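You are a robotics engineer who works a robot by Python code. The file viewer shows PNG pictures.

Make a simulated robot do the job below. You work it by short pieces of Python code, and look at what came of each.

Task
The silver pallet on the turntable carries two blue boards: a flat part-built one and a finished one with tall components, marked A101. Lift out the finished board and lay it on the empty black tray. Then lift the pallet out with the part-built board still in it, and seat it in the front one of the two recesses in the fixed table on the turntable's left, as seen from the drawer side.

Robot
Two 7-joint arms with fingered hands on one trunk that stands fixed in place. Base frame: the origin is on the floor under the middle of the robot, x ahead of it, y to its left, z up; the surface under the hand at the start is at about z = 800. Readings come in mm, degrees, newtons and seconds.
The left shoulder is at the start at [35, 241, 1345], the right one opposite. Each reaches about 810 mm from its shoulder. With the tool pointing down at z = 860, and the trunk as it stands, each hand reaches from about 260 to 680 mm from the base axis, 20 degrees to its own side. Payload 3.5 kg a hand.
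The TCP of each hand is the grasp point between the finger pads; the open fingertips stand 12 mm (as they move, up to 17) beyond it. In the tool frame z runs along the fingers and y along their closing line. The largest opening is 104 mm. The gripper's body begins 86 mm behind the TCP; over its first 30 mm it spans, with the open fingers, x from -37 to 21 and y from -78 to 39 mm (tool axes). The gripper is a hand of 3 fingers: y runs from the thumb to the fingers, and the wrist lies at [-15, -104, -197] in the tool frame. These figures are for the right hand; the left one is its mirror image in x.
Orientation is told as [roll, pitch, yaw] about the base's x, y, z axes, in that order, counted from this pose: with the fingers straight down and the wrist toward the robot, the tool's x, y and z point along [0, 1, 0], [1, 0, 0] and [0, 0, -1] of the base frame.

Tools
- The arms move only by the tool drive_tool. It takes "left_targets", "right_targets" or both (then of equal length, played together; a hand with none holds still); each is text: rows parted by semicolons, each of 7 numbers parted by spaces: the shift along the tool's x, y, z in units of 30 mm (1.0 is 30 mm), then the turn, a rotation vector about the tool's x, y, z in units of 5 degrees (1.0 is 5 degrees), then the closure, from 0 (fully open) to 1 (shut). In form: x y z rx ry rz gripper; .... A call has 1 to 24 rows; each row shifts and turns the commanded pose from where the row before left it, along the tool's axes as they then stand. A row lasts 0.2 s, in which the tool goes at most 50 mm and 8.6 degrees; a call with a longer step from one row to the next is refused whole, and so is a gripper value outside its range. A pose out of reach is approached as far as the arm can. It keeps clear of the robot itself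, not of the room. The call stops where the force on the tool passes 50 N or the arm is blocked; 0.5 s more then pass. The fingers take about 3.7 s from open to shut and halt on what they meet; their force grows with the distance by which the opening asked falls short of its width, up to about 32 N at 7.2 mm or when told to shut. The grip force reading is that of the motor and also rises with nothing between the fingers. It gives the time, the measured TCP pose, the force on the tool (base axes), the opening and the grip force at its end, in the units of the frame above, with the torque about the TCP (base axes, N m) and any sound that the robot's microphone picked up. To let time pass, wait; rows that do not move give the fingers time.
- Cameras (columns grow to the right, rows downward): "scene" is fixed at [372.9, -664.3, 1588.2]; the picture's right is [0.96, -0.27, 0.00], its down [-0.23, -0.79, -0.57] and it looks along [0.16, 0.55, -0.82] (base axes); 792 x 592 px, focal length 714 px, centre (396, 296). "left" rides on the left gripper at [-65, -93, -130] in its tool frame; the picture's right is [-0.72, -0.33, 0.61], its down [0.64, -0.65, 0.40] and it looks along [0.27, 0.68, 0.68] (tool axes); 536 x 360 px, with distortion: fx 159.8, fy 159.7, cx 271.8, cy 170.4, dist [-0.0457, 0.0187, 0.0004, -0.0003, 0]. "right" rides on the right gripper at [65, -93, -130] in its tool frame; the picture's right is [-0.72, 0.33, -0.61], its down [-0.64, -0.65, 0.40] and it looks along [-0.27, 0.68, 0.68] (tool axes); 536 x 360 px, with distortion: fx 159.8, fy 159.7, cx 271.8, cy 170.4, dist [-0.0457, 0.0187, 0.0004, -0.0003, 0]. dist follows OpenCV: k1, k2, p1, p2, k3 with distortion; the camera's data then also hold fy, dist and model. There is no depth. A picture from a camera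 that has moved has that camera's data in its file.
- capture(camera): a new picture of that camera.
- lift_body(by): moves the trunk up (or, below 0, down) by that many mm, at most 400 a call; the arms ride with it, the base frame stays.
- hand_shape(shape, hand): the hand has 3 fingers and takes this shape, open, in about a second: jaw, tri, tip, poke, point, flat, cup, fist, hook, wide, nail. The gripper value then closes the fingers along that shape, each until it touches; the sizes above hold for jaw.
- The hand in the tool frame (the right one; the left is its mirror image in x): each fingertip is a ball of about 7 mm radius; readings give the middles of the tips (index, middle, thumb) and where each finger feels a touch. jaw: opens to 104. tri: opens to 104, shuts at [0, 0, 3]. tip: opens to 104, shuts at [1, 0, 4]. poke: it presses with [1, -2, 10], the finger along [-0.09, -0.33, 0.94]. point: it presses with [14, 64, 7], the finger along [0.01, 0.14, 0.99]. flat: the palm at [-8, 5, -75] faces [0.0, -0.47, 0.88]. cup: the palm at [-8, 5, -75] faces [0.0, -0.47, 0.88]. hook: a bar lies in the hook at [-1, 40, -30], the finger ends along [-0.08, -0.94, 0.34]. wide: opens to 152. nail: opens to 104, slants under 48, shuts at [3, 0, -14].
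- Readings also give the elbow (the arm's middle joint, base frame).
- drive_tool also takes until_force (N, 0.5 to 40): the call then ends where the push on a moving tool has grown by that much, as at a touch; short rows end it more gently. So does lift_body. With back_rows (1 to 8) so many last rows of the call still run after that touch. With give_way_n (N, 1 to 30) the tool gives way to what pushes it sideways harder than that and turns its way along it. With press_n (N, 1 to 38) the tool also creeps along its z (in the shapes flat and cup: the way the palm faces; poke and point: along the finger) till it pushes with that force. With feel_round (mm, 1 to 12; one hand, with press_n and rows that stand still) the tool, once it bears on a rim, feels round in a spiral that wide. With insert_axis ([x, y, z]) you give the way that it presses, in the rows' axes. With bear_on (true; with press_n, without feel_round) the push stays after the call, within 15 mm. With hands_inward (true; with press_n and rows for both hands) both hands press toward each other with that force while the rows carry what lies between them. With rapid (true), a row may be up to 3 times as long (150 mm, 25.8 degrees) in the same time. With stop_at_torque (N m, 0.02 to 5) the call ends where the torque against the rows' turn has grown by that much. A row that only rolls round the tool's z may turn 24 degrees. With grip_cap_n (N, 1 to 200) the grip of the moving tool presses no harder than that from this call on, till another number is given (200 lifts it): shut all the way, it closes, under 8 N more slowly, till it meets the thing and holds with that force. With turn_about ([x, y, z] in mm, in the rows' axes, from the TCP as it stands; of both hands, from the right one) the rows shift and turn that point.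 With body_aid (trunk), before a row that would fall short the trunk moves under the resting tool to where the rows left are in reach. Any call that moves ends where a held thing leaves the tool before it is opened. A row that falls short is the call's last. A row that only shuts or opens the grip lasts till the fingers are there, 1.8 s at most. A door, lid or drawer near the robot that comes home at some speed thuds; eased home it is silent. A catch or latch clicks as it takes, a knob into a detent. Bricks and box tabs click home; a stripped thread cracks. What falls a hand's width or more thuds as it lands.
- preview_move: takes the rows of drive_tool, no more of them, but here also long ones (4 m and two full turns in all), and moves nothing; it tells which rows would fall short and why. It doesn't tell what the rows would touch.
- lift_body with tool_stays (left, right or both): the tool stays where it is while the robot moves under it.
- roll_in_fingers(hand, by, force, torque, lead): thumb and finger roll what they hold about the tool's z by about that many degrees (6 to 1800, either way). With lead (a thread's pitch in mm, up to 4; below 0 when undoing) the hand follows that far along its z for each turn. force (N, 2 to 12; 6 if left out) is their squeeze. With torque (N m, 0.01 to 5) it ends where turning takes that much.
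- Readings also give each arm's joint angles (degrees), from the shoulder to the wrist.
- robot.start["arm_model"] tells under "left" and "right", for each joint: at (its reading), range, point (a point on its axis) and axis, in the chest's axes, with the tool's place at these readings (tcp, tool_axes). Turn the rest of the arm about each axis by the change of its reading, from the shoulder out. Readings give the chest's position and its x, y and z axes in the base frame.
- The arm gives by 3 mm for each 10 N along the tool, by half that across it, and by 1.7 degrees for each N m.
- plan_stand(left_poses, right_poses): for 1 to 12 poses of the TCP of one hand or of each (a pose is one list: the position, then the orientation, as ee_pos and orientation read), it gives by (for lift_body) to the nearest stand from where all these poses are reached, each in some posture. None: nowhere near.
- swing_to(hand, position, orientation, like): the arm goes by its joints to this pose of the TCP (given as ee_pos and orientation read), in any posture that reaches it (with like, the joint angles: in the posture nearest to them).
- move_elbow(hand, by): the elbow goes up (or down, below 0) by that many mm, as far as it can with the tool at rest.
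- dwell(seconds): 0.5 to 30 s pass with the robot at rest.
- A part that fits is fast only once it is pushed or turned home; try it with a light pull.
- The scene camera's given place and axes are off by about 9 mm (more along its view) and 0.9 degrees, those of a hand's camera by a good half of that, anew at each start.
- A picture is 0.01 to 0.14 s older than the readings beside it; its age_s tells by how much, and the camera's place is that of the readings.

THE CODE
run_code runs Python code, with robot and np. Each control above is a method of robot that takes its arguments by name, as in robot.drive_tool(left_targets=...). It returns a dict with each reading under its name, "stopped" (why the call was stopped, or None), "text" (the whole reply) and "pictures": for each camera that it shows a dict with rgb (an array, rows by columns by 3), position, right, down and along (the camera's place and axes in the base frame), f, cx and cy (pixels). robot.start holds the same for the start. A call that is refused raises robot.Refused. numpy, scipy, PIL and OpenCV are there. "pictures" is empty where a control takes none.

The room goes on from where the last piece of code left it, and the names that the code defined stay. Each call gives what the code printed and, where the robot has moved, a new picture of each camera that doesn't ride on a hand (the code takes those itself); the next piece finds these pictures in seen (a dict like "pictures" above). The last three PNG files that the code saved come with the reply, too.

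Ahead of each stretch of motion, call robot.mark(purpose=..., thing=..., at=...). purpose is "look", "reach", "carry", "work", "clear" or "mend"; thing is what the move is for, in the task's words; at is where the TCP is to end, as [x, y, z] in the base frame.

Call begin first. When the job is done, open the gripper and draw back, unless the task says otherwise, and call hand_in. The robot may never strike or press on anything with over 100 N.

Request:
begin()

```text
The code runs in /workdir/runs/start0.
clock: 0.0
left_ee_pos: [408.4, -44.2, 1119.1]
left_orientation: [0.0, 0.0, -0.1]
left_contact_force: [0.2, 0.1, -0.1]
left_wrist_torque: [0.01, 0.01, -0.04]
left_grip_width: 103.8
left_grasp_force: 0.0
left_shape: jaw
left_fingertips: [[-5.7, 58.5, 2.2], [11.3, 59.1, 4.5], [-0.1, -59.2, 2.0]]
left_joint angles: [61.0, 1.7, -67.6, 109.6, 22.7, -114.9, 76.0]
left_elbow: [299.8, 224.9, 1198.5]
right_ee_pos: [315.9, -339.2, 1028.4]
right_orientation: [0.1, 0.1, 0.1]
right_contact_force: [0.0, -0.4, 0.4]
right_wrist_torque: [0.02, 0.02, 0.0]
right_grip_width: 103.8
right_grasp_force: 0.0
right_shape: jaw
right_fingertips: [[6.0, 58.1, 2.8], [-10.5, 58.3, 4.0], [0.2, -58.9, 2.0]]
right_joint angles: [-28.8, 53.3, 15.6, 142.7, 34.4, -71.4, 34.7]
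right_elbow: [-31.3, -488.9, 1182.9]
trunk travel left (down, up): [-440.0, 314.0]
chest position: [16.2, -0.0, 1346.2]
chest axes: [[0.9991, 0.0002, -0.043], [-0.0002, 1.0, 0.0], [0.043, 0.0, 0.9991]]
at 0 s; pictures: scene
```

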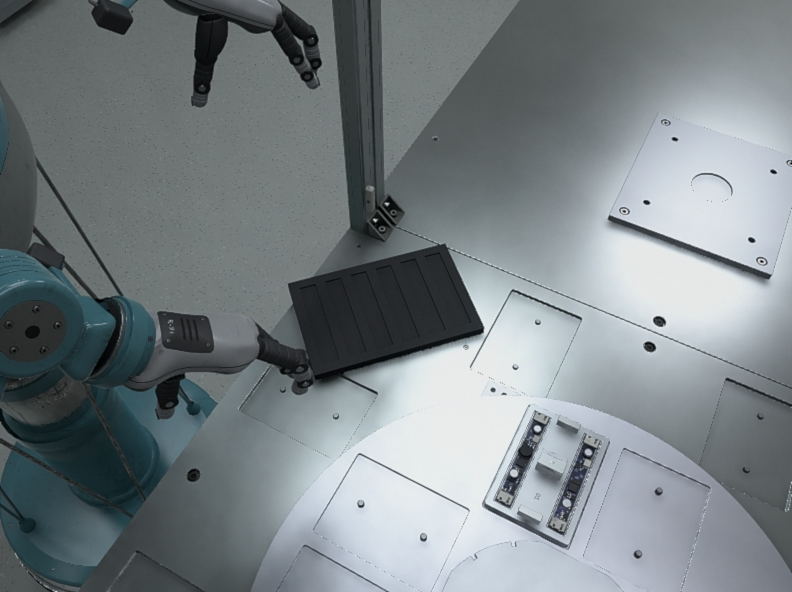

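```python
from PIL import Image
import cv2, os
print(robot.start.keys())
for k,v in robot.start.items():
    if k not in('pictures','text'): print(k,v)
pics={}
for c in ['scene','left','right']:
    r=robot.capture(camera=c)
    p=r['pictures'][c]; pics[c]=p
    print(c,{k:v for k,v in p.items() if k!='rgb'})
    Image.fromarray(p['rgb']).save(c+'0.png')
im=Image.fromarray(pics['scene']['rgb'])
im.crop((460,380,640,570)).resize((1080,1140),Image.BICUBIC).save('crop.png')
print(os.getcwd())
```

```text
dict_keys(['stopped', 'text', 'clock', 'left_ee_pos', 'left_orientation', 'left_contact_force', 'left_wrist_torque', 'left_grip_width', 'left_grasp_force', 'left_shape', 'left_fingertips', 'left_joint angles', 'left_elbow', 'right_ee_pos', 'right_orientation', 'right_contact_force', 'right_wrist_torque', 'right_grip_width', 'right_grasp_force', 'right_shape', 'right_fingertips', 'right_joint angles', 'right_elbow', 'trunk travel left (down, up)', 'chest position', 'chest axes', 'pictures', 'arm_model'])
stopped None
clock 0.0
left_ee_pos [408.4, -44.2, 1119.1]
left_orientation [0.0, 0.0, -0.1]
left_contact_force [0.2, 0.1, -0.1]
left_wrist_torque [0.01, 0.01, -0.04]
left_grip_width 103.8
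left_grasp_force 0.0
left_shape jaw
left_fingertips [[-5.7, 58.5, 2.2], [11.3, 59.1, 4.5], [-0.1, -59.2, 2.0]]
left_joint angles [61.0, 1.7, -67.6, 109.6, 22.7, -114.9, 76.0]
left_elbow [299.8, 224.9, 1198.5]
right_ee_pos [315.9, -339.2, 1028.4]
right_orientation [0.1, 0.1, 0.1]
right_contact_force [0.0, -0.4, 0.4]
right_wrist_torque [0.02, 0.02, 0.0]
right_grip_width 103.8
right_grasp_force 0.0
right_shape jaw
right_fingertips [[6.0, 58.1, 2.8], [-10.5, 58.3, 4.0], [0.2, -58.9, 2.0]]
right_joint angles [-28.8, 53.3, 15.6, 142.7, 34.4, -71.4, 34.7]
right_elbow [-31.3, -488.9, 1182.9]
trunk travel left (down, up) [-440.0, 314.0]
chest position [16.2, -0.0, 1346.2]
chest axes [[0.9991, 0.0002, -0.043], [-0.0002, 1.0, 0.0], [0.043, 0.0, 0.9991]]
arm_model {'left': {'at': [61.02, 1.72, -67.58, 109.65, 22.7, -114.87, 75.97], 'range': [[-66.0, 170.0], [-23.0, 147.0], [-147.0, 147.0], [2.0, 144.0], [-164.0, 164.0], [-115.0, 115.0], [-172.0, 172.0]], 'point': [[20.0, 173.5, 0.0], [20.0, 240.5, 0.0], [99.1, 243.2, -43.8], [289.7, 223.0, -136.8], [306.7, 136.5, -105.5], [288.3, -30.2, -17.6], [323.3, -30.2, -60.0]], 'axis': [[0.0, -1.0, 0.0], [0.4844, 0.0, 0.8748], [-0.8744, -0.0299, 0.4842], [-0.4378, -0.3812, -0.8142], [0.0972, 0.8803, -0.4644], [-0.7488, -0.2427, -0.6167], [-0.6357, -0.0002, 0.772]], 'slides': [False, False, False, False, False, False, False], 'tcp': [401.2, -45.2, -210.1], 'tool_axes': [[-0.0004, 1.0, 0.0], [0.9991, 0.0004, 0.0431], [0.0431, 0.0, -0.9991]]}, 'right': {'at': [-28.79, 53.33, 15.56, 142.65, 34.43, -71.41, 34.7], 'range': [[-66.0, 170.0], [-23.0, 147.0], [-147.0, 147.0], [2.0, 144.0], [-164.0, 164.0], [-115.0, 115.0], [-172.0, 172.0]], 'point': [[20.0, -173.5, 0.0], [20.0, -240.5, 0.0], [-6.0, -313.1, -47.4], [-39.5, -487.1, -165.8], [48.7, -456.5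, -159.0], [200.9, -354.2, -111.8], [235.8, -354.2, -154.3]], 'axis': [[0.0, -1.0, 0.0], [-0.8764, 0.0, 0.4815], [-0.2875, -0.8021, -0.5234], [0.1369, -0.5753, 0.8064], [0.8037, 0.5405, 0.2491], [0.4404, -0.8216, 0.3619], [0.6355, 0.0006, -0.7721]], 'slides': [False, False, False, False, False, False, False], 'tcp': [313.7, -339.0, -304.4], 'tool_axes': [[-0.001, 1.0, -0.0001], [0.9991, 0.001, 0.0429], [0.0429, -0.0001, -0.9991]]}}
scene {'position': array([ 372.9, -664.3, 1588.2]), 'right': array([ 0.9616, -0.2743,  0.    ]), 'down': array([-0.2256, -0.791 , -0.5688]), 'along': array([ 0.156 ,  0.547 , -0.8225]), 'f': 714.3, 'cx': 396.0, 'cy': 296.0, 'age_s': 0.051}
left {'position': array([ 314.7, -111. , 1248.9]), 'right': array([-0.3256, -0.7192, -0.6138]), 'down': array([-0.6527,  0.6407, -0.4044]), 'along': array([ 0.6841,  0.2689, -0.678 ]), 'f': 159.8, 'cx': 271.8, 'cy': 170.4, 'fy': 159.7, 'dist': array([-0.0457,  0.0187,  0.0004, -0.0003,  0.    ]), 'model': 'radial', 'age_s': 0.029}
right {'position': array([ 221.9, -274.6, 1157.1]), 'right': array([ 0.3267, -0.7183,  0.6142]), 'down': array([-0.6516, -0.642 , -0.4041]), 'along': array([ 0.6846, -0.2682, -0.6777]), 'f': 159.8, 'cx': 271.8, 'cy': 170.4, 'fy': 159.7, 'dist': array([-0.0457,  0.0187,  0.0004, -0.0003,  0.    ]), 'model': 'radial', 'age_s': 0.039}
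/workdir/runs/start0
at 0 s; pictures: left0.png, right0.png, crop.png
```

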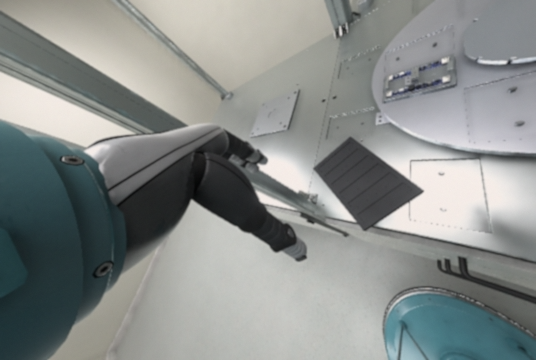

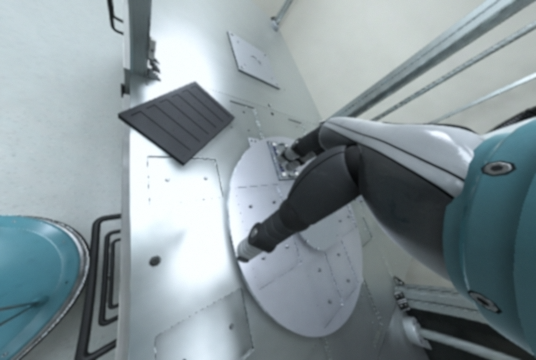

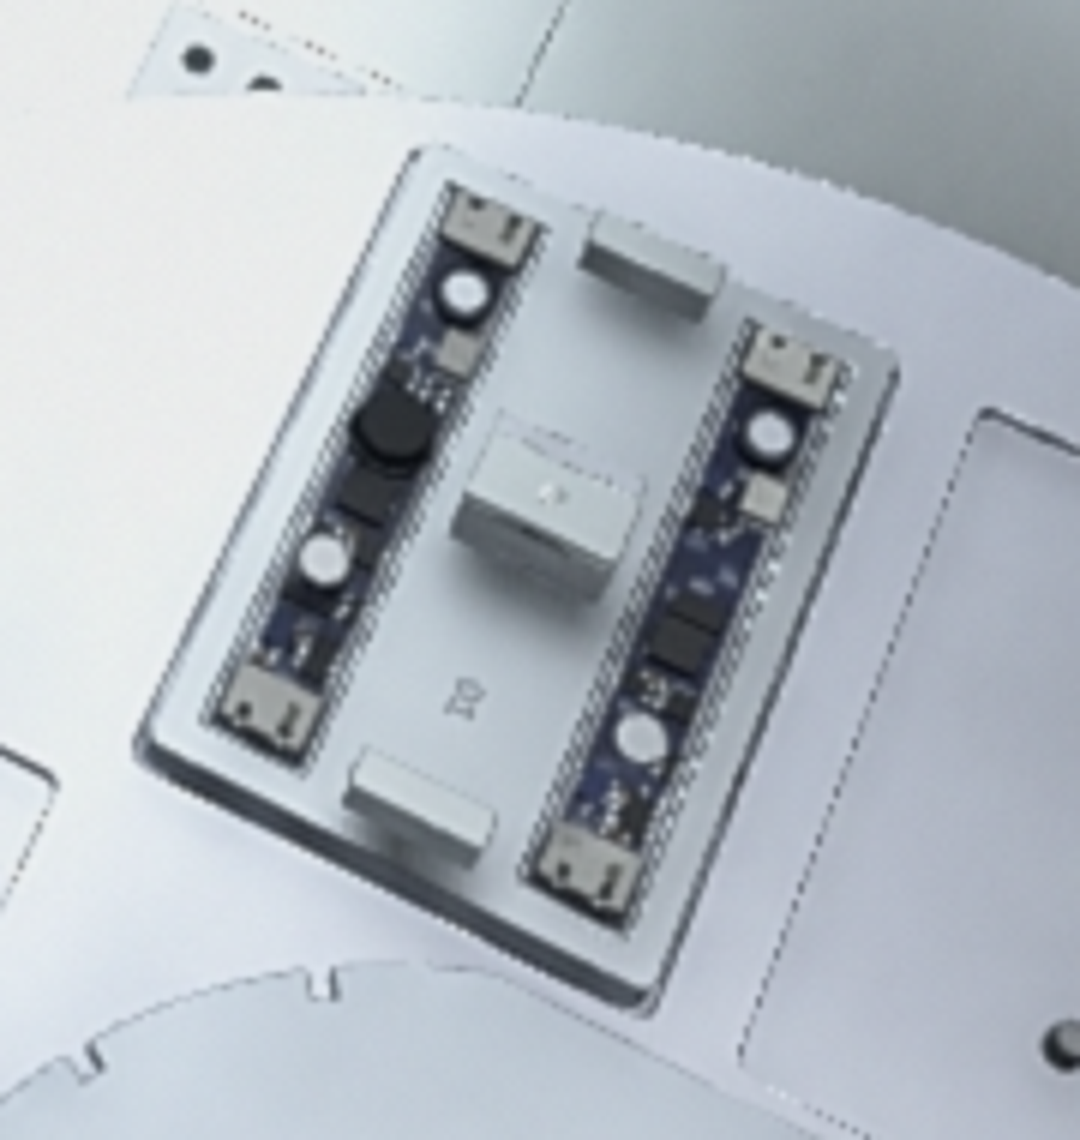

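```python
def ray(p,u,v):
    f=p['f'];fy=p.get('fy',f)
    if 'dist' in p:
        K=np.array([[f,0,p['cx']],[0,fy,p['cy']],[0,0,1.]])
        x,y=cv2.undistortPointsIter(np.array([[[u,v]]],float),K,np.array(p['dist'],float),None,None,(3,100,1e-9))[0,0]
    else: x=(u-p['cx'])/f;y=(v-p['cy'])/fy
    d=np.array(p['along'])+x*np.array(p['right'])+y*np.array(p['down'])
    return np.array(p['position'],float),d/np.linalg.norm(d)
def hit(p,u,v,z=800):
    o,d=ray(p,u,v); return o+d*(z-o[2])/d[2]
def proj(p,P):
    P=np.asarray(P,float); q=P-np.array(p['position'])
    x=q@np.array(p['right']);y=q@np.array(p['down']);z=q@np.array(p['along'])
    x=x/z;y=y/z
    if 'dist' in p:
        k1,k2,p1,p2,k3=p['dist'];r2=x*x+y*y;s=1+k1*r2+k2*r2*r2+k3*r2**3
        x,y=x*s+2*p1*x*y+p2*(r2+2*x*x),y*s+p1*(r2+2*y*y)+2*p2*x*y
    u=p['f']*x+p['cx'];v=p.get('fy',p['f'])*y+p['cy']
    u=np.where(z>0,u,-1e4);v=np.where(z>0,v,-1e4)
    return np.stack([u,v],-1)
def ortho(p,x0,x1,y0,y1,z,s=1.0,grid=50,name=None):
    # up = +x , left = +y
    xs=np.arange(x1,x0,-1/s);ys=np.arange(y1,y0,-1/s)
    X,Y=np.meshgrid(xs,ys,indexing='ij')
    uv=proj(p,np.stack([X,Y,np.full_like(X,z)],-1)).astype(np.float32)
    o=cv2.remap(p['rgb'],uv[...,0],uv[...,1],cv2.INTER_CUBIC)
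    o=np.ascontiguousarray(o)
    if grid:
        for x in np.arange(np.ceil(x0/grid)*grid,x1,grid):
            r=int((x1-x)*s);cv2.line(o,(0,r),(12,r),(255,0,0),1);cv2.putText(o,str(int(x)),(14,r+4),0,0.4,(255,0,0),1)
            for y in np.arange(np.ceil(y0/grid)*grid,y1,grid):
                cv2.circle(o,(int((y1-y)*s),r),1,(255,0,0),-1)
        for y in np.arange(np.ceil(y0/grid)*grid,y1,grid):
            c=int((y1-y)*s);cv2.line(o,(c,0),(c,12),(255,0,0),1);cv2.putText(o,str(int(y)),(c-14,24),0,0.4,(255,0,0),1)
    if name: Image.fromarray(o).save(name)
    return o
def tri(rays):
    A=np.zeros((3,3));b=np.zeros(3)
    for o,d in rays:
        M=np.eye(3)-np.outer(d,d);A+=M;b+=M@o
    P=np.linalg.solve(A,b)
    return P,[round(float(np.linalg.norm((np.eye(3)-np.outer(d,d))@(P-o))),1) for o,d in rays]
ortho(pics['scene'],50,1050,-750,350,800,1,50,'o_s.png')
ortho(pics['left'],50,1050,-750,350,800,1,50,'o_l.png')
ortho(pics['right'],-100,1100,-1100,350,800,0.8,100,'o_r.png')
```

```text
at 0 s; pictures: o_s.png, o_l.png, o_r.png
```

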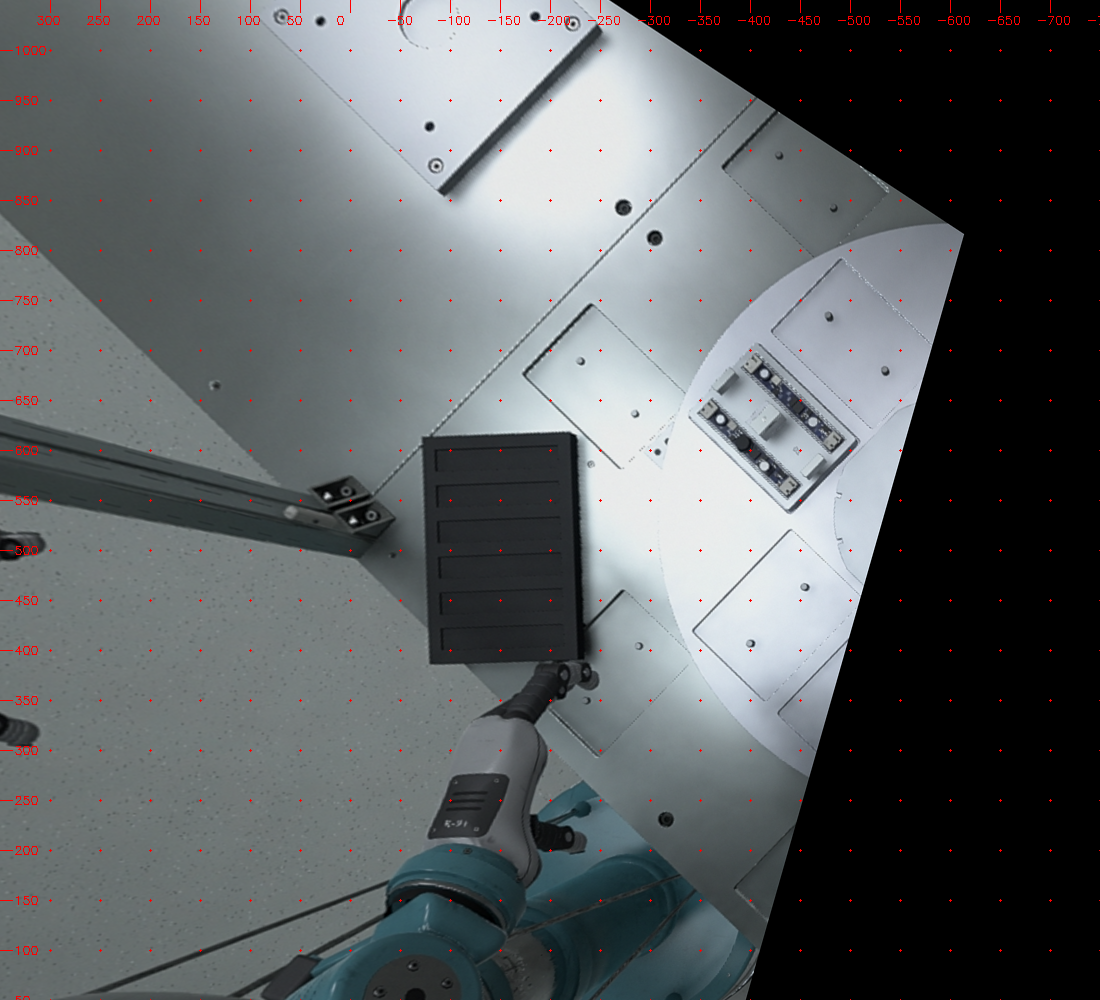

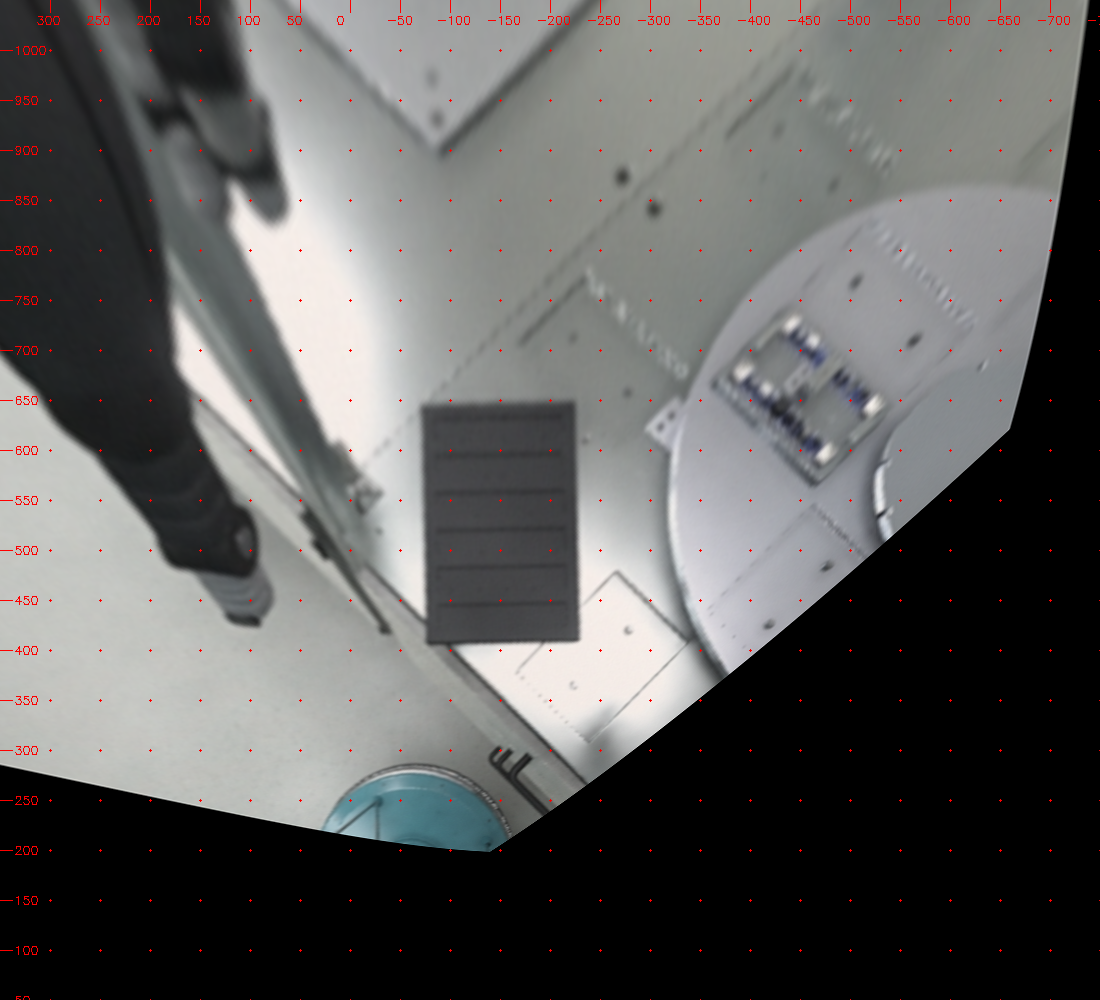

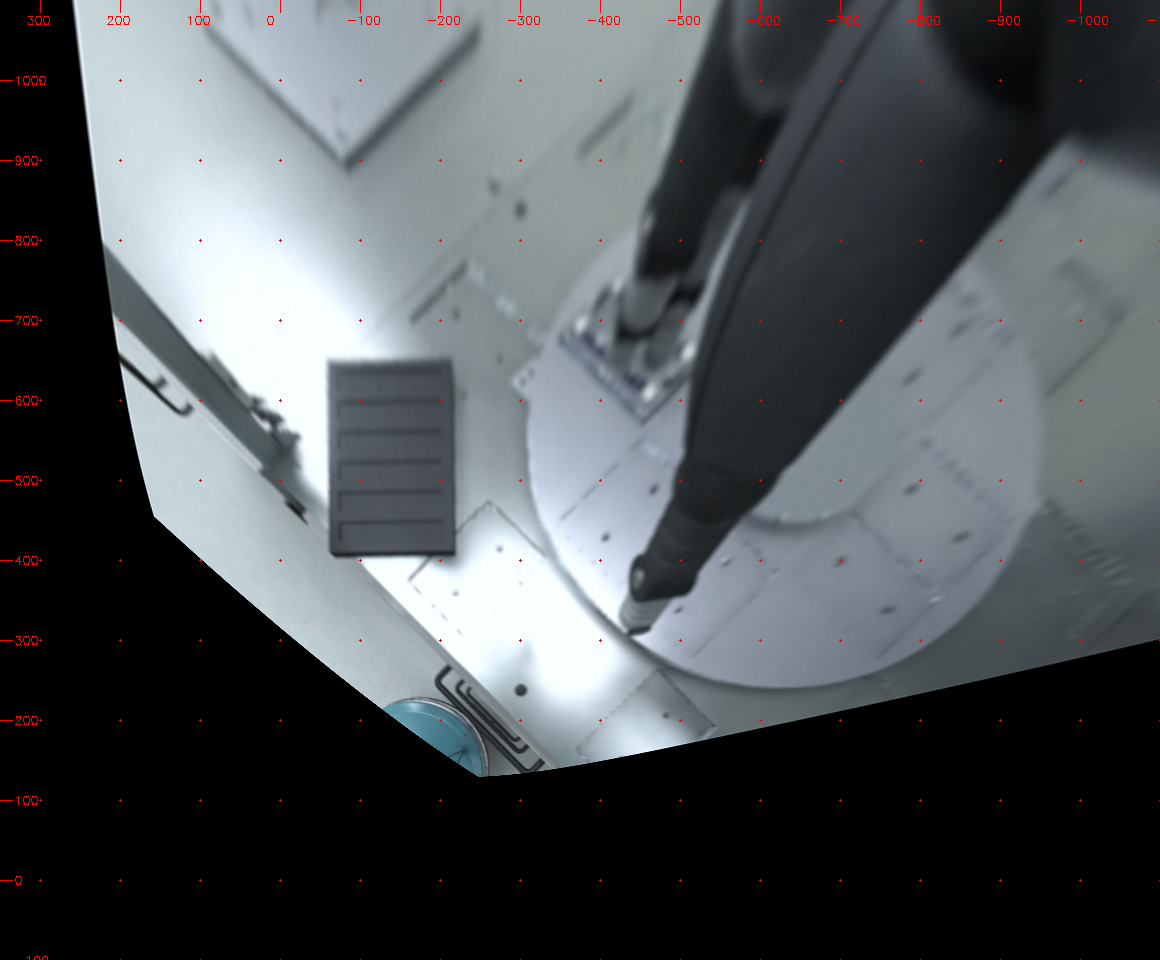

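```python
def avg(cam,n=8):
    acc=None
    for i in range(n):
        p=robot.capture(camera=cam)['pictures'][cam]
        acc=p['rgb'].astype(float) if acc is None else acc+p['rgb']
    p=dict(p);p['rgbf']=acc/n;p['rgb']=np.clip(acc/n+0.5,0,255).astype(np.uint8);return p
S0=avg('scene',12);L0=avg('left',12);R0=avg('right',12)
def crop(p,u0,v0,u1,v1,s,name,gamma=1.0,tick=10,pts=None,stretch=False):
    a=p.get('rgbf',p['rgb']).astype(np.float32)
    us=u0+(np.arange(int((u1-u0)*s)))/s;vs=v0+(np.arange(int((v1-v0)*s)))/s
    U,V=np.meshgrid(us,vs)
    o=cv2.remap(a,U.astype(np.float32),V.astype(np.float32),cv2.INTER_LANCZOS4)
    if stretch:
        lo,hi=np.percentile(o,0.5),np.percentile(o,99.5);o=(o-lo)/(hi-lo)*255
    o=(255*(np.clip(o,0,255)/255)**gamma).astype(np.uint8).copy()
    for u in range(int(np.ceil(u0/tick)*tick),int(u1),tick):
        c=int((u-u0)*s);cv2.line(o,(c,0),(c,8),(255,0,0),1);cv2.putText(o,str(u),(c-12,20),0,0.4,(255,0,0),1)
        for v in range(int(np.ceil(v0/tick)*tick),int(v1),tick):
            cv2.circle(o,(c,int((v-v0)*s)),1,(255,0,0),-1)
    for v in range(int(np.ceil(v0/tick)*tick),int(v1),tick):
        r=int((v-v0)*s);cv2.line(o,(0,r),(8,r),(255,0,0),1);cv2.putText(o,str(v),(10,r+4),0,0.4,(255,0,0),1)
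    if pts is not None:
        for (u,v) in pts: cv2.drawMarker(o,(int(round((u-u0)*s)),int(round((v-v0)*s))),(0,255,0),cv2.MARKER_CROSS,9,1)
    if name: Image.fromarray(o).save(name)
    return o
crop(S0,480,400,615,550,8,'c1.png',0.7)
crop(S0,460,280,600,410,8,'c2.png',1.5)
crop(L0,310,20,500,240,5,'c3.png',1.0)
```

```text
at 0 s; pictures: c1.png, c2.png, c3.png
```

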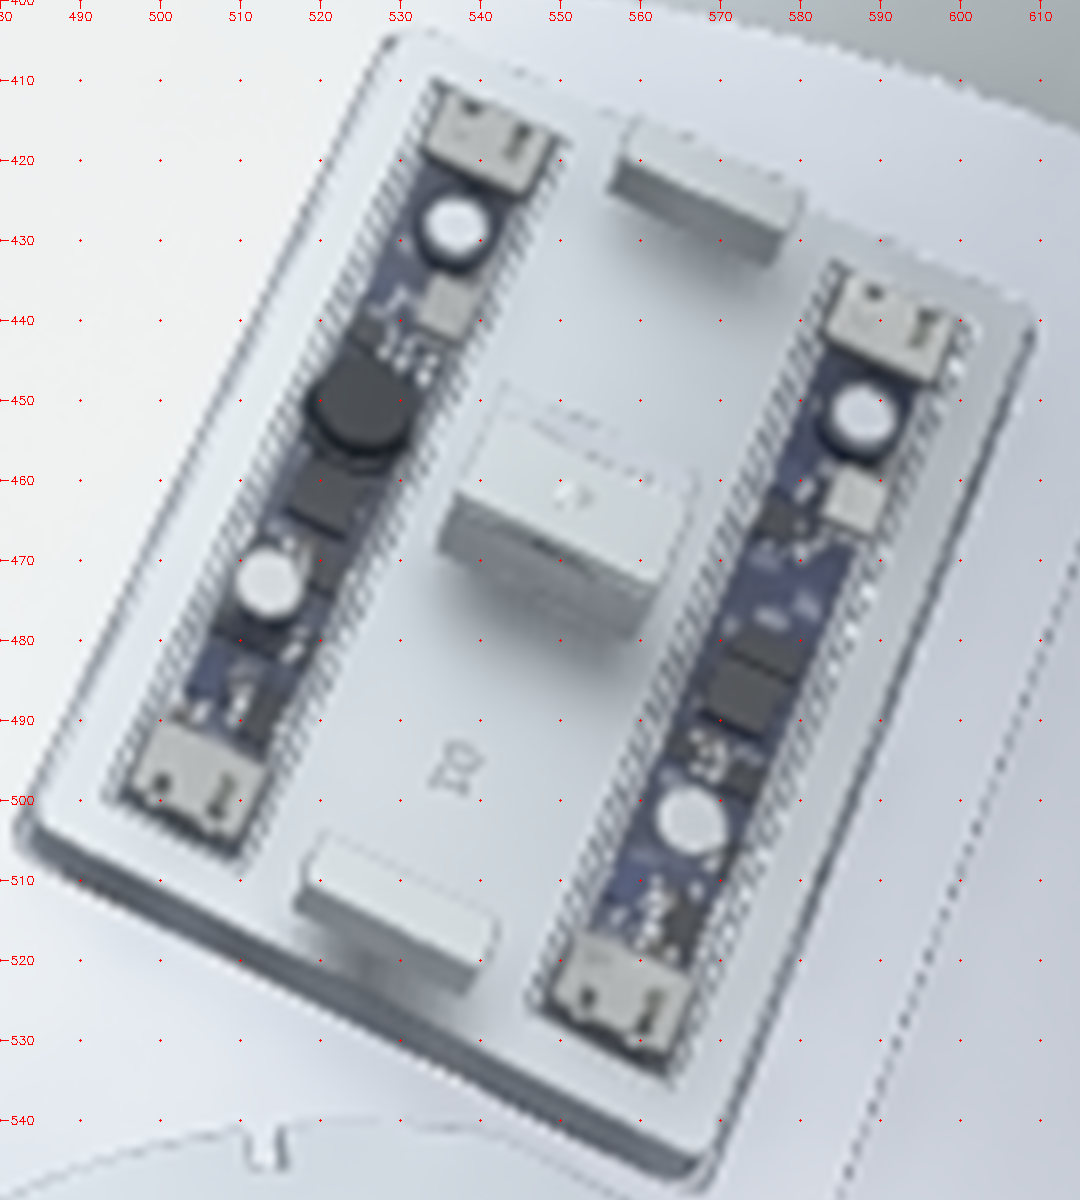

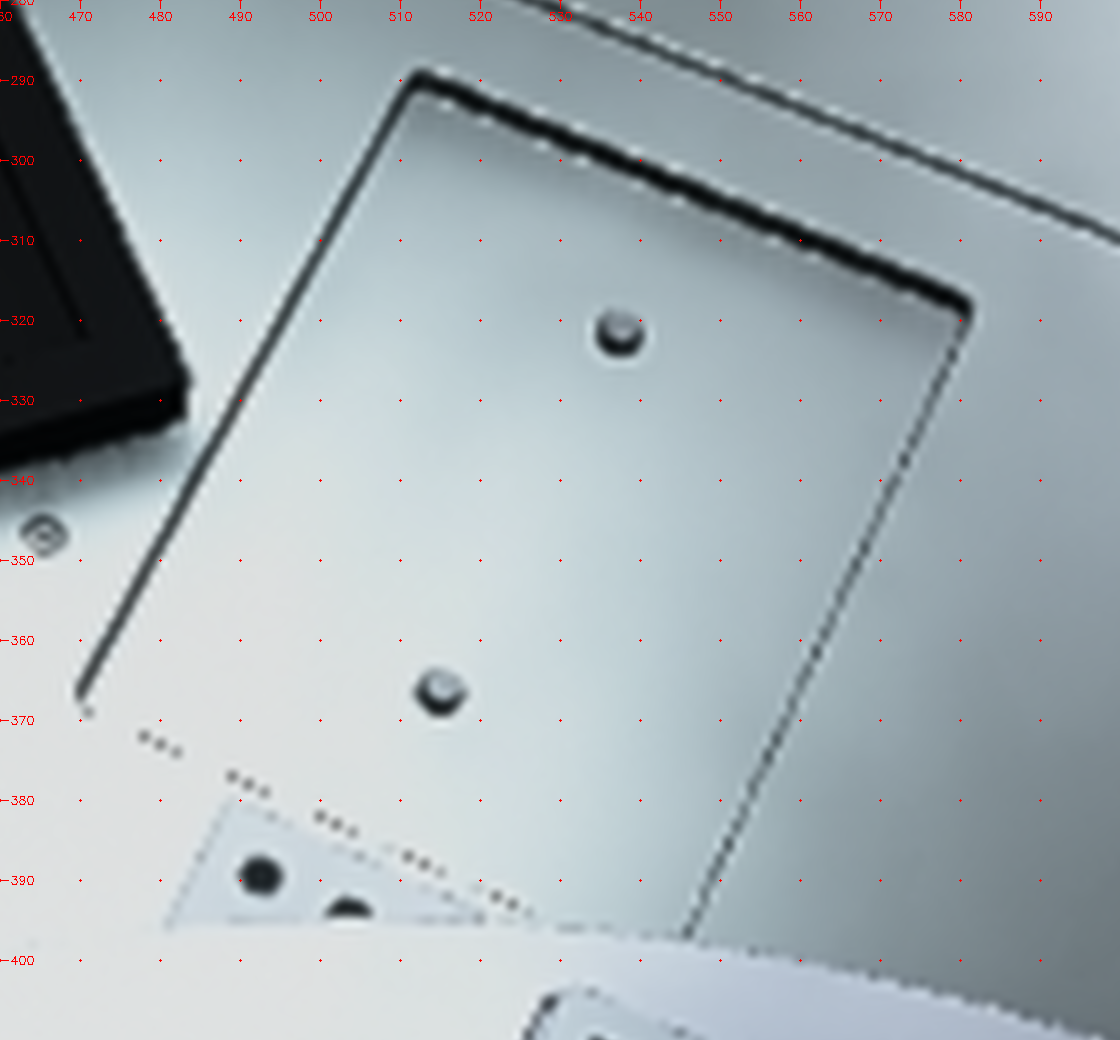

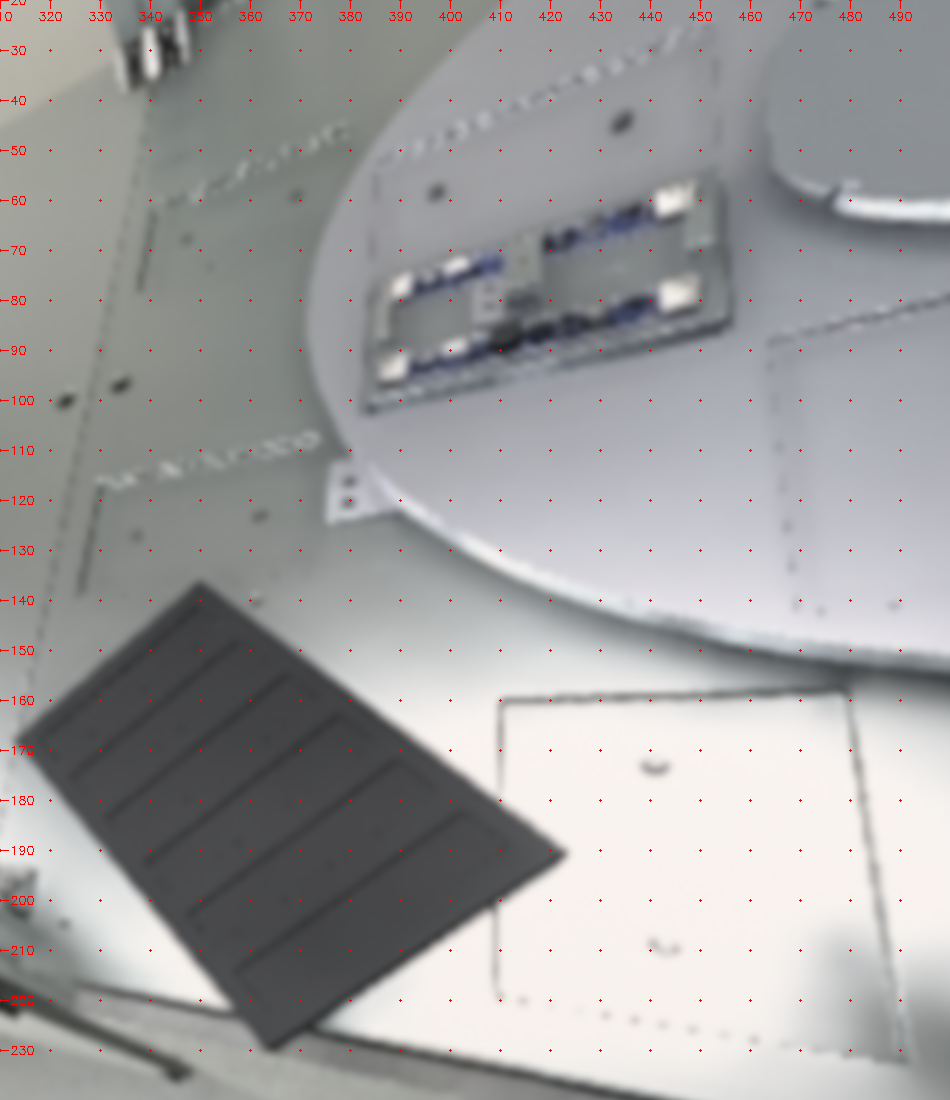

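```python
crop(R0,105,60,305,290,5,'c1.png',1.2)
crop(S0,180,220,500,560,3.4,'c2.png',0.8,tick=20)
crop(S0,600,280,792,580,4,'c3.png',1.0,tick=20)
```

```text
at 0 s; pictures: c1.png, c2.png, c3.png
```

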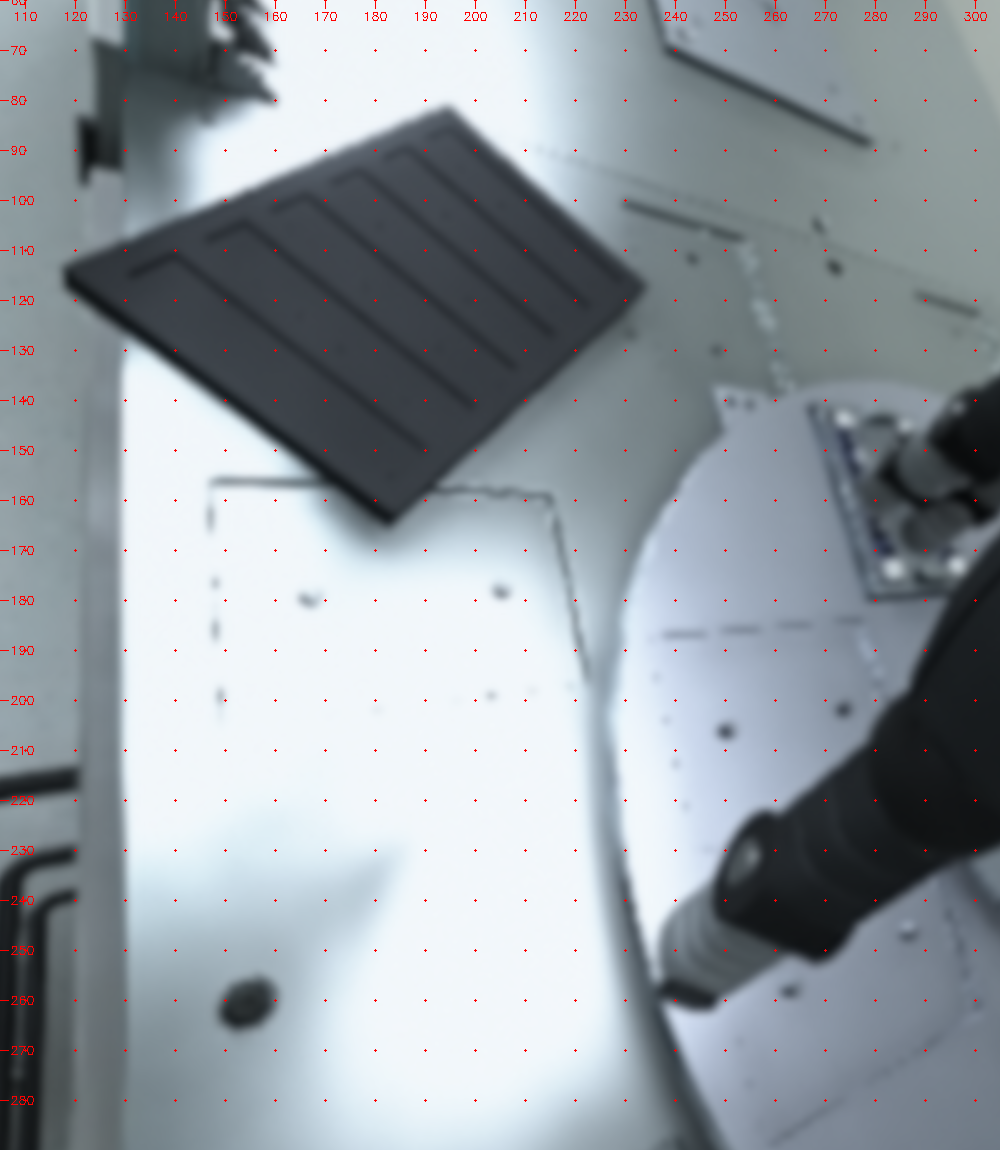

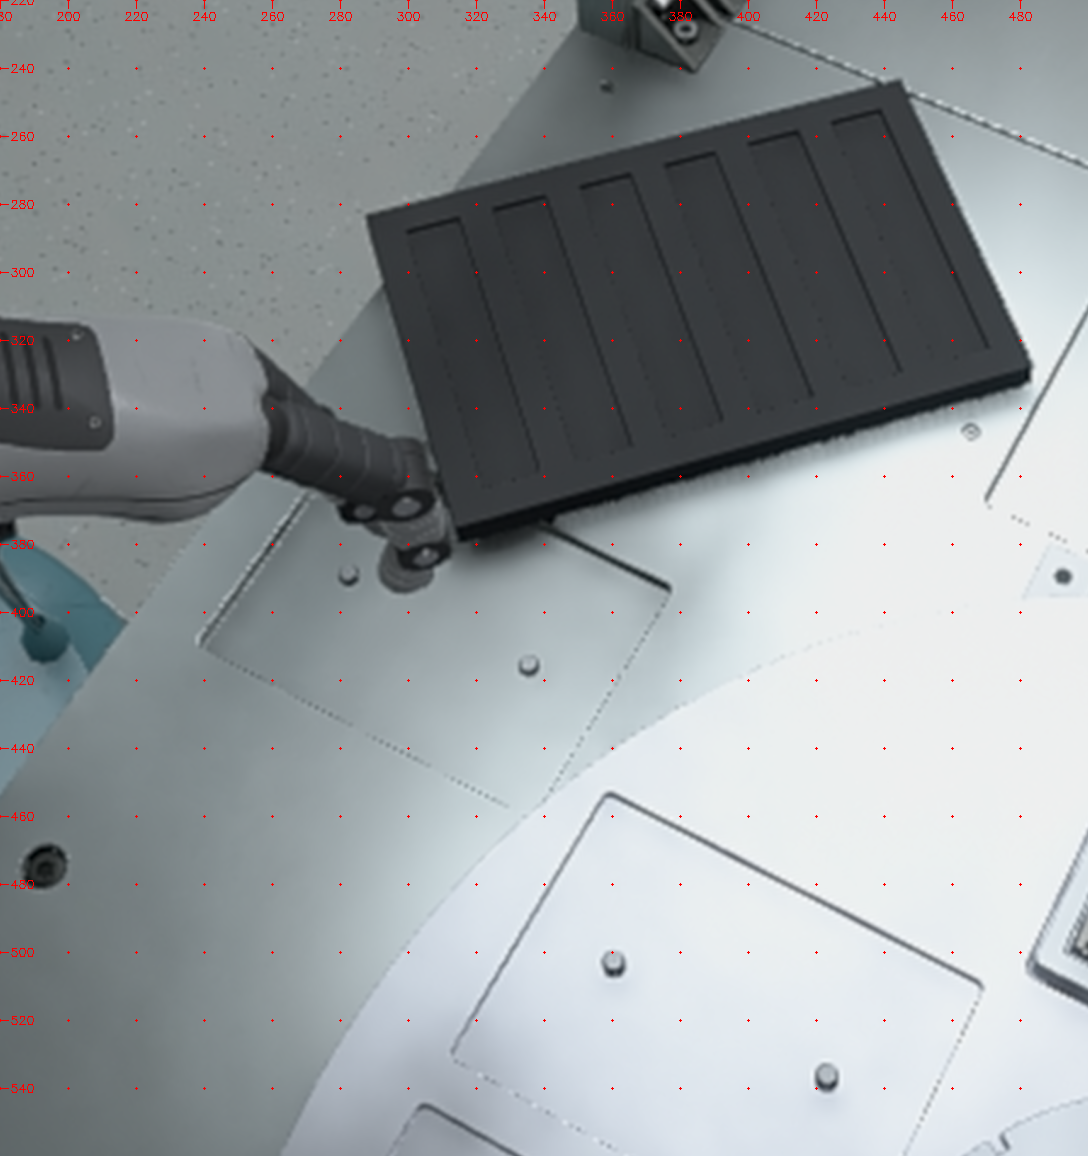

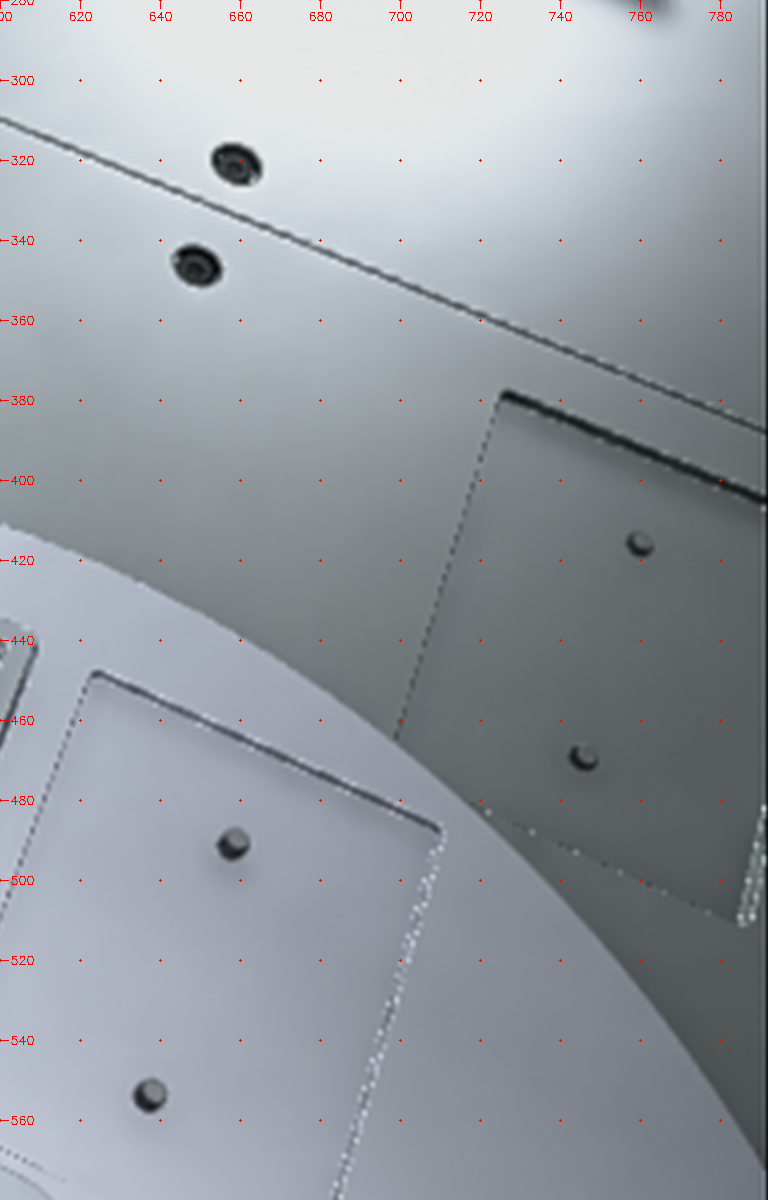

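```python
from scipy.optimize import least_squares
from scipy.spatial.transform import Rotation as Rot
views={'S':('scene',S0),'L':('left',L0),'R':('right',R0)}
obs={
'T1':{'S':(287.7,283),'L':(364.5,230.5),'R':(117.7,113.3)},
'T2':{'S':(444.8,243.3),'L':(312.8,167.7),'R':(194.8,80.7)},
'T3':{'S':(483.5,327),'L':(350,136),'R':(234.5,117)},
'T4':{'L':(423.5,190.7),'R':(183,162.5)},
'F1':{'S':(282.5,388.8),'L':(442.5,208.7),'R':(166.7,179.5)},
'F2':{'S':(335.5,415.6),'L':(441,172.8),'R':(205.2,178)},
'G1':{'S':(537.5,321.5),'L':(337.2,127),'R':(243.3,111.6)},
'G2':{'S':(515,366.4),'L':(362,123),'R':(248.3,130)},
's1':{'S':(659,321),'L':(323.2,100.2),'R':(268.6,105)},
's2':{'S':(649.2,346.3),'L':(334.2,97),'R':(272,113.5)},
's3':{'S':(193.2,474.6),'R':(154.5,260.6)},
'A1':{'S':(360.4,503.2),'R':(250.2,206.3)},
'A2':{'S':(423,536.8),'R':(273.7,202)},
'B1':{'S':(658.3,491),'L':(397.3,58.4)},
'B2':{'S':(637.5,553.8),'L':(434.4,44.4)},
'H1':{'S':(760,416),'L':(347.3,67.8)},
'H2':{'S':(746,469.3),'L':(369.2,59)},
'k1':{'S':(492.5,389.4),'L':(379.8,120.4),'R':(251,140.2)},
'Fc':{'S':(377.3,392.5),'L':(410,160),'R':(215.3,159)},
'c1':{'S':(541,417.5),'L':(388.7,93.3),'R':(274,143.5)},
'c2':{'S':(505,497.5),'L':(445.7,78.8),'R':(283.7,173.6)},
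'c3':{'S':(591,441),'L':(390.2,77)},
'c4':{'S':(557.7,524),'L':(444.7,60),'R':(296.4,173)},
}
def corr(p,e):
    R=np.array([p['right'],p['down'],p['along']]).T
    U,_,Vt=np.linalg.svd(R);R=U@Vt
    q=dict(p);R2=R@Rot.from_rotvec(np.radians(e[3:6])).as_matrix()
    q['position']=np.array(p['position'])+R@e[:3];q['right'],q['down'],q['along']=R2.T
    return q
known={}
def BA(extra=None,verbose=True):
    names=list(obs);cams=['scene','left','right']
    vn=[v for v in views if views[v][0]!='scene']
    P0=[tri([ray(views[v][1],*uv) for v,uv in obs[n].items()])[0] if len(obs[n])>1 else hit(views[list(obs[n])[0]][1],*list(obs[n].values())[0],790) for n in names]
    x0=np.r_[np.zeros(18+6*len(vn)),np.ravel(P0)]
    sg=np.array([5,5,8,.55,.55,.55]+[3,3,4,.32,.32,.32]*2+[.25,.25,.25,.06,.06,.06]*len(vn))
    k=len(sg)
    def unpack(x):
        V={}
        for v,(c,p) in views.items():
            e=x[6*cams.index(c):6*cams.index(c)+6]
            if v in vn: e=e+x[18+6*vn.index(v):24+6*vn.index(v)]
            V[v]=corr(p,e)
        return V,{n:x[k+3*i:k+3+3*i] for i,n in enumerate(names)}
    def f(x):
        V,P=unpack(x);r=list(x[:k]/sg)
        for v in V:
            ns=[n for n in names if v in obs[n]]
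            if ns: r+=list(((proj(V[v],np.array([P[n] for n in ns]))-np.array([obs[n][v] for n in ns]))/0.4).ravel())
        for n,(v,X,uv,s) in known.items(): r+=list((proj(V[v],X)-uv)/s)
        if extra: r+=extra(P)
        return np.array(r)
    s=least_squares(f,x0,loss='soft_l1',f_scale=2);V,P=unpack(s.x)
    C=np.linalg.pinv(s.jac.T@s.jac);sd=np.sqrt(np.diag(C))
    if verbose:
        print(np.round(s.x[:18].reshape(3,6),2))
        for i,n in enumerate(names): print(n,np.round(P[n],1),np.round(sd[k+3*i:k+3+3*i],1),{v:np.round(proj(V[v],P[n])-uv,1).tolist() for v,uv in obs[n].items()})
        for n,(v,X,uv,s_) in known.items(): print(n,np.round(proj(V[v],X)-uv,1))
    return V,P,s.x[:18].reshape(3,6)
def extra(P):
    r=[]
    for g in (['T1','T2','T3','T4'],['F1','F2','G1','G2','H1','H2'],['s1','s2','s3','Fc'],['A1','A2','B1','B2'],['c1','c2','c3','c4']):
        z=np.array([P[n][2] for n in g]);r+=list((z-z.mean())/0.7)
    return r
V,P,E=BA(extra)
R_0=np.array([[0,1,0],[1,0,0],[0,0,-1.]]).T
def Rof(o): return Rot.from_euler('xyz',o,degrees=True).as_matrix()@R_0
st=robot.start
tips={h:np.array(st[h+'_ee_pos'])+np.array(st[h+'_fingertips'])@Rof(st[h+'_orientation']).T for h in('left','right')}
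crop(S0,140,50,340,430,3.2,'c1.png',0.7,tick=20,pts=np.r_[proj(V['S'],tips['left']),proj(V['S'],tips['right'])])
crop(R0,220,120,340,280,7,'c2.png',0.7,pts=proj(V['R'],tips['right']))
```

```text
[[ 1.98 -8.54  0.72  0.43  0.25  0.73]
 [ 0.42  2.29 -1.09 -0.12  0.4   0.17]
 [ 1.88  1.46  2.97  0.15 -0.14 -0.05]]
T1 [396.4 -79.9 826.8] [3.3 3.3 5.8] {'S': [-0.3, 0.2], 'L': [-0.5, -0.7], 'R': [-0.2, 0.2]}
T2 [618.5 -75.8 826.7] [5.3 3.6 5.8] {'S': [0.1, 0.0], 'L': [0.2, -0.1], 'R': [-0.1, -0.2]}
T3 [ 621.2 -219.5  826.5] [5.2 2.9 5.7] {'S': [-0.0, -0.1], 'L': [0.3, -0.1], 'R': [0.0, -0.1]}
T4 [ 398.1 -221.8  826.9] [3.2 2.7 5.7] {'L': [-0.1, 0.0], 'R': [0.0, 0.2]}
F1 [ 358.5 -221.6  807. ] [3.  2.6 5.8] {'S': [0.1, -0.0], 'L': [0.2, 0.3], 'R': [0.1, -0.2]}
F2 [ 412.3 -275.7  807.2] [3.3 2.7 5.8] {'S': [0.1, 0.0], 'L': [0.0, 0.2], 'R': [0.1, -0.0]}
G1 [ 697.9 -221.2  807.2] [6.1 3.2 5.9] {'S': [0.0, 0.1], 'L': [-0.1, 0.2], 'R': [0.0, -0.1]}
G2 [ 644.3 -275.1  807.1] [5.4 3.  5.8] {'S': [-0.0, 0.1], 'L': [-0.0, 0.1], 'R': [0.1, -0.1]}
s1 [ 848.  -268.3  811.2] [7.9 3.5 5.8] {'S': [-0.0, 0.0], 'L': [-0.0, 0.2], 'R': [0.2, 0.0]}
s2 [ 817.2 -299.3  811.4] [7.5 3.5 5.8] {'S': [0.1, 0.1], 'L': [0.0, 0.1], 'R': [-0.3, -0.1]}
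s3 [ 239.2 -302.1  811. ] [2.8 2.7 5.8] {'S': [-0.1, -0.1], 'R': [0.1, 0.0]}
A1 [ 411.9 -396.2  832. ] [3.2 3.2 5.5] {'S': [-0.1, 0.0], 'R': [0.1, -0.2]}
A2 [ 465.7 -449.9  832.1] [3.6 3.7 5.5] {'S': [-0.0, 0.1], 'R': [-0.0, -0.3]}
B1 [ 726.6 -476.7  832.1] [6.4 4.2 5.6] {'S': [0.0, -0.0], 'L': [0.1, 0.0]}
B2 [ 673.2 -530.5  832.2] [5.8 4.6 5.6] {'S': [-0.0, 0.1], 'L': [-0.1, -0.0]}
H1 [ 899.8 -423.   807. ] [8.6 4.2 5.9] {'S': [-0.0, -0.0], 'L': [-0.1, -0.2]}
H2 [ 846.5 -476.8  807.1] [7.9 4.5 5.9] {'S': [-0.0, 0.0], 'L': [-0.1, -0.0]}
k1 [ 602.3 -302.3  818.7] [4.9 3.  5.7] {'S': [0.0, -0.1], 'L': [0.1, 0.1], 'R': [0.1, 0.1]}
Fc [ 468.5 -262.3  811.1] [3.7 2.7 5.8] {'S': [0.1, -0.0], 'L': [0.3, 0.0], 'R': [-0.1, -0.3]}
c1 [ 634.7 -364.   845.1] [5.2 3.3 5.4] {'S': [0.1, -0.1], 'L': [0.1, 0.1], 'R': [-0.1, 0.4]}
c2 [ 560.9 -438.9  844.7] [4.5 3.6 5.4] {'S': [-0.0, -0.2], 'L': [-0.0, -0.2], 'R': [0.0, 0.3]}
c3 [ 676.5 -407.   845.3] [5.7 3.6 5.4] {'S': [0.0, 0.1], 'L': [-0.2, 0.2]}
c4 [ 603.1 -481.1  844.9] [4.9 4.  5.4] {'S': [0.1, -0.2], 'L': [0.0, -0.1], 'R': [-0.1, 0.6]}
at 0 s; pictures: c1.png, c2.png
```

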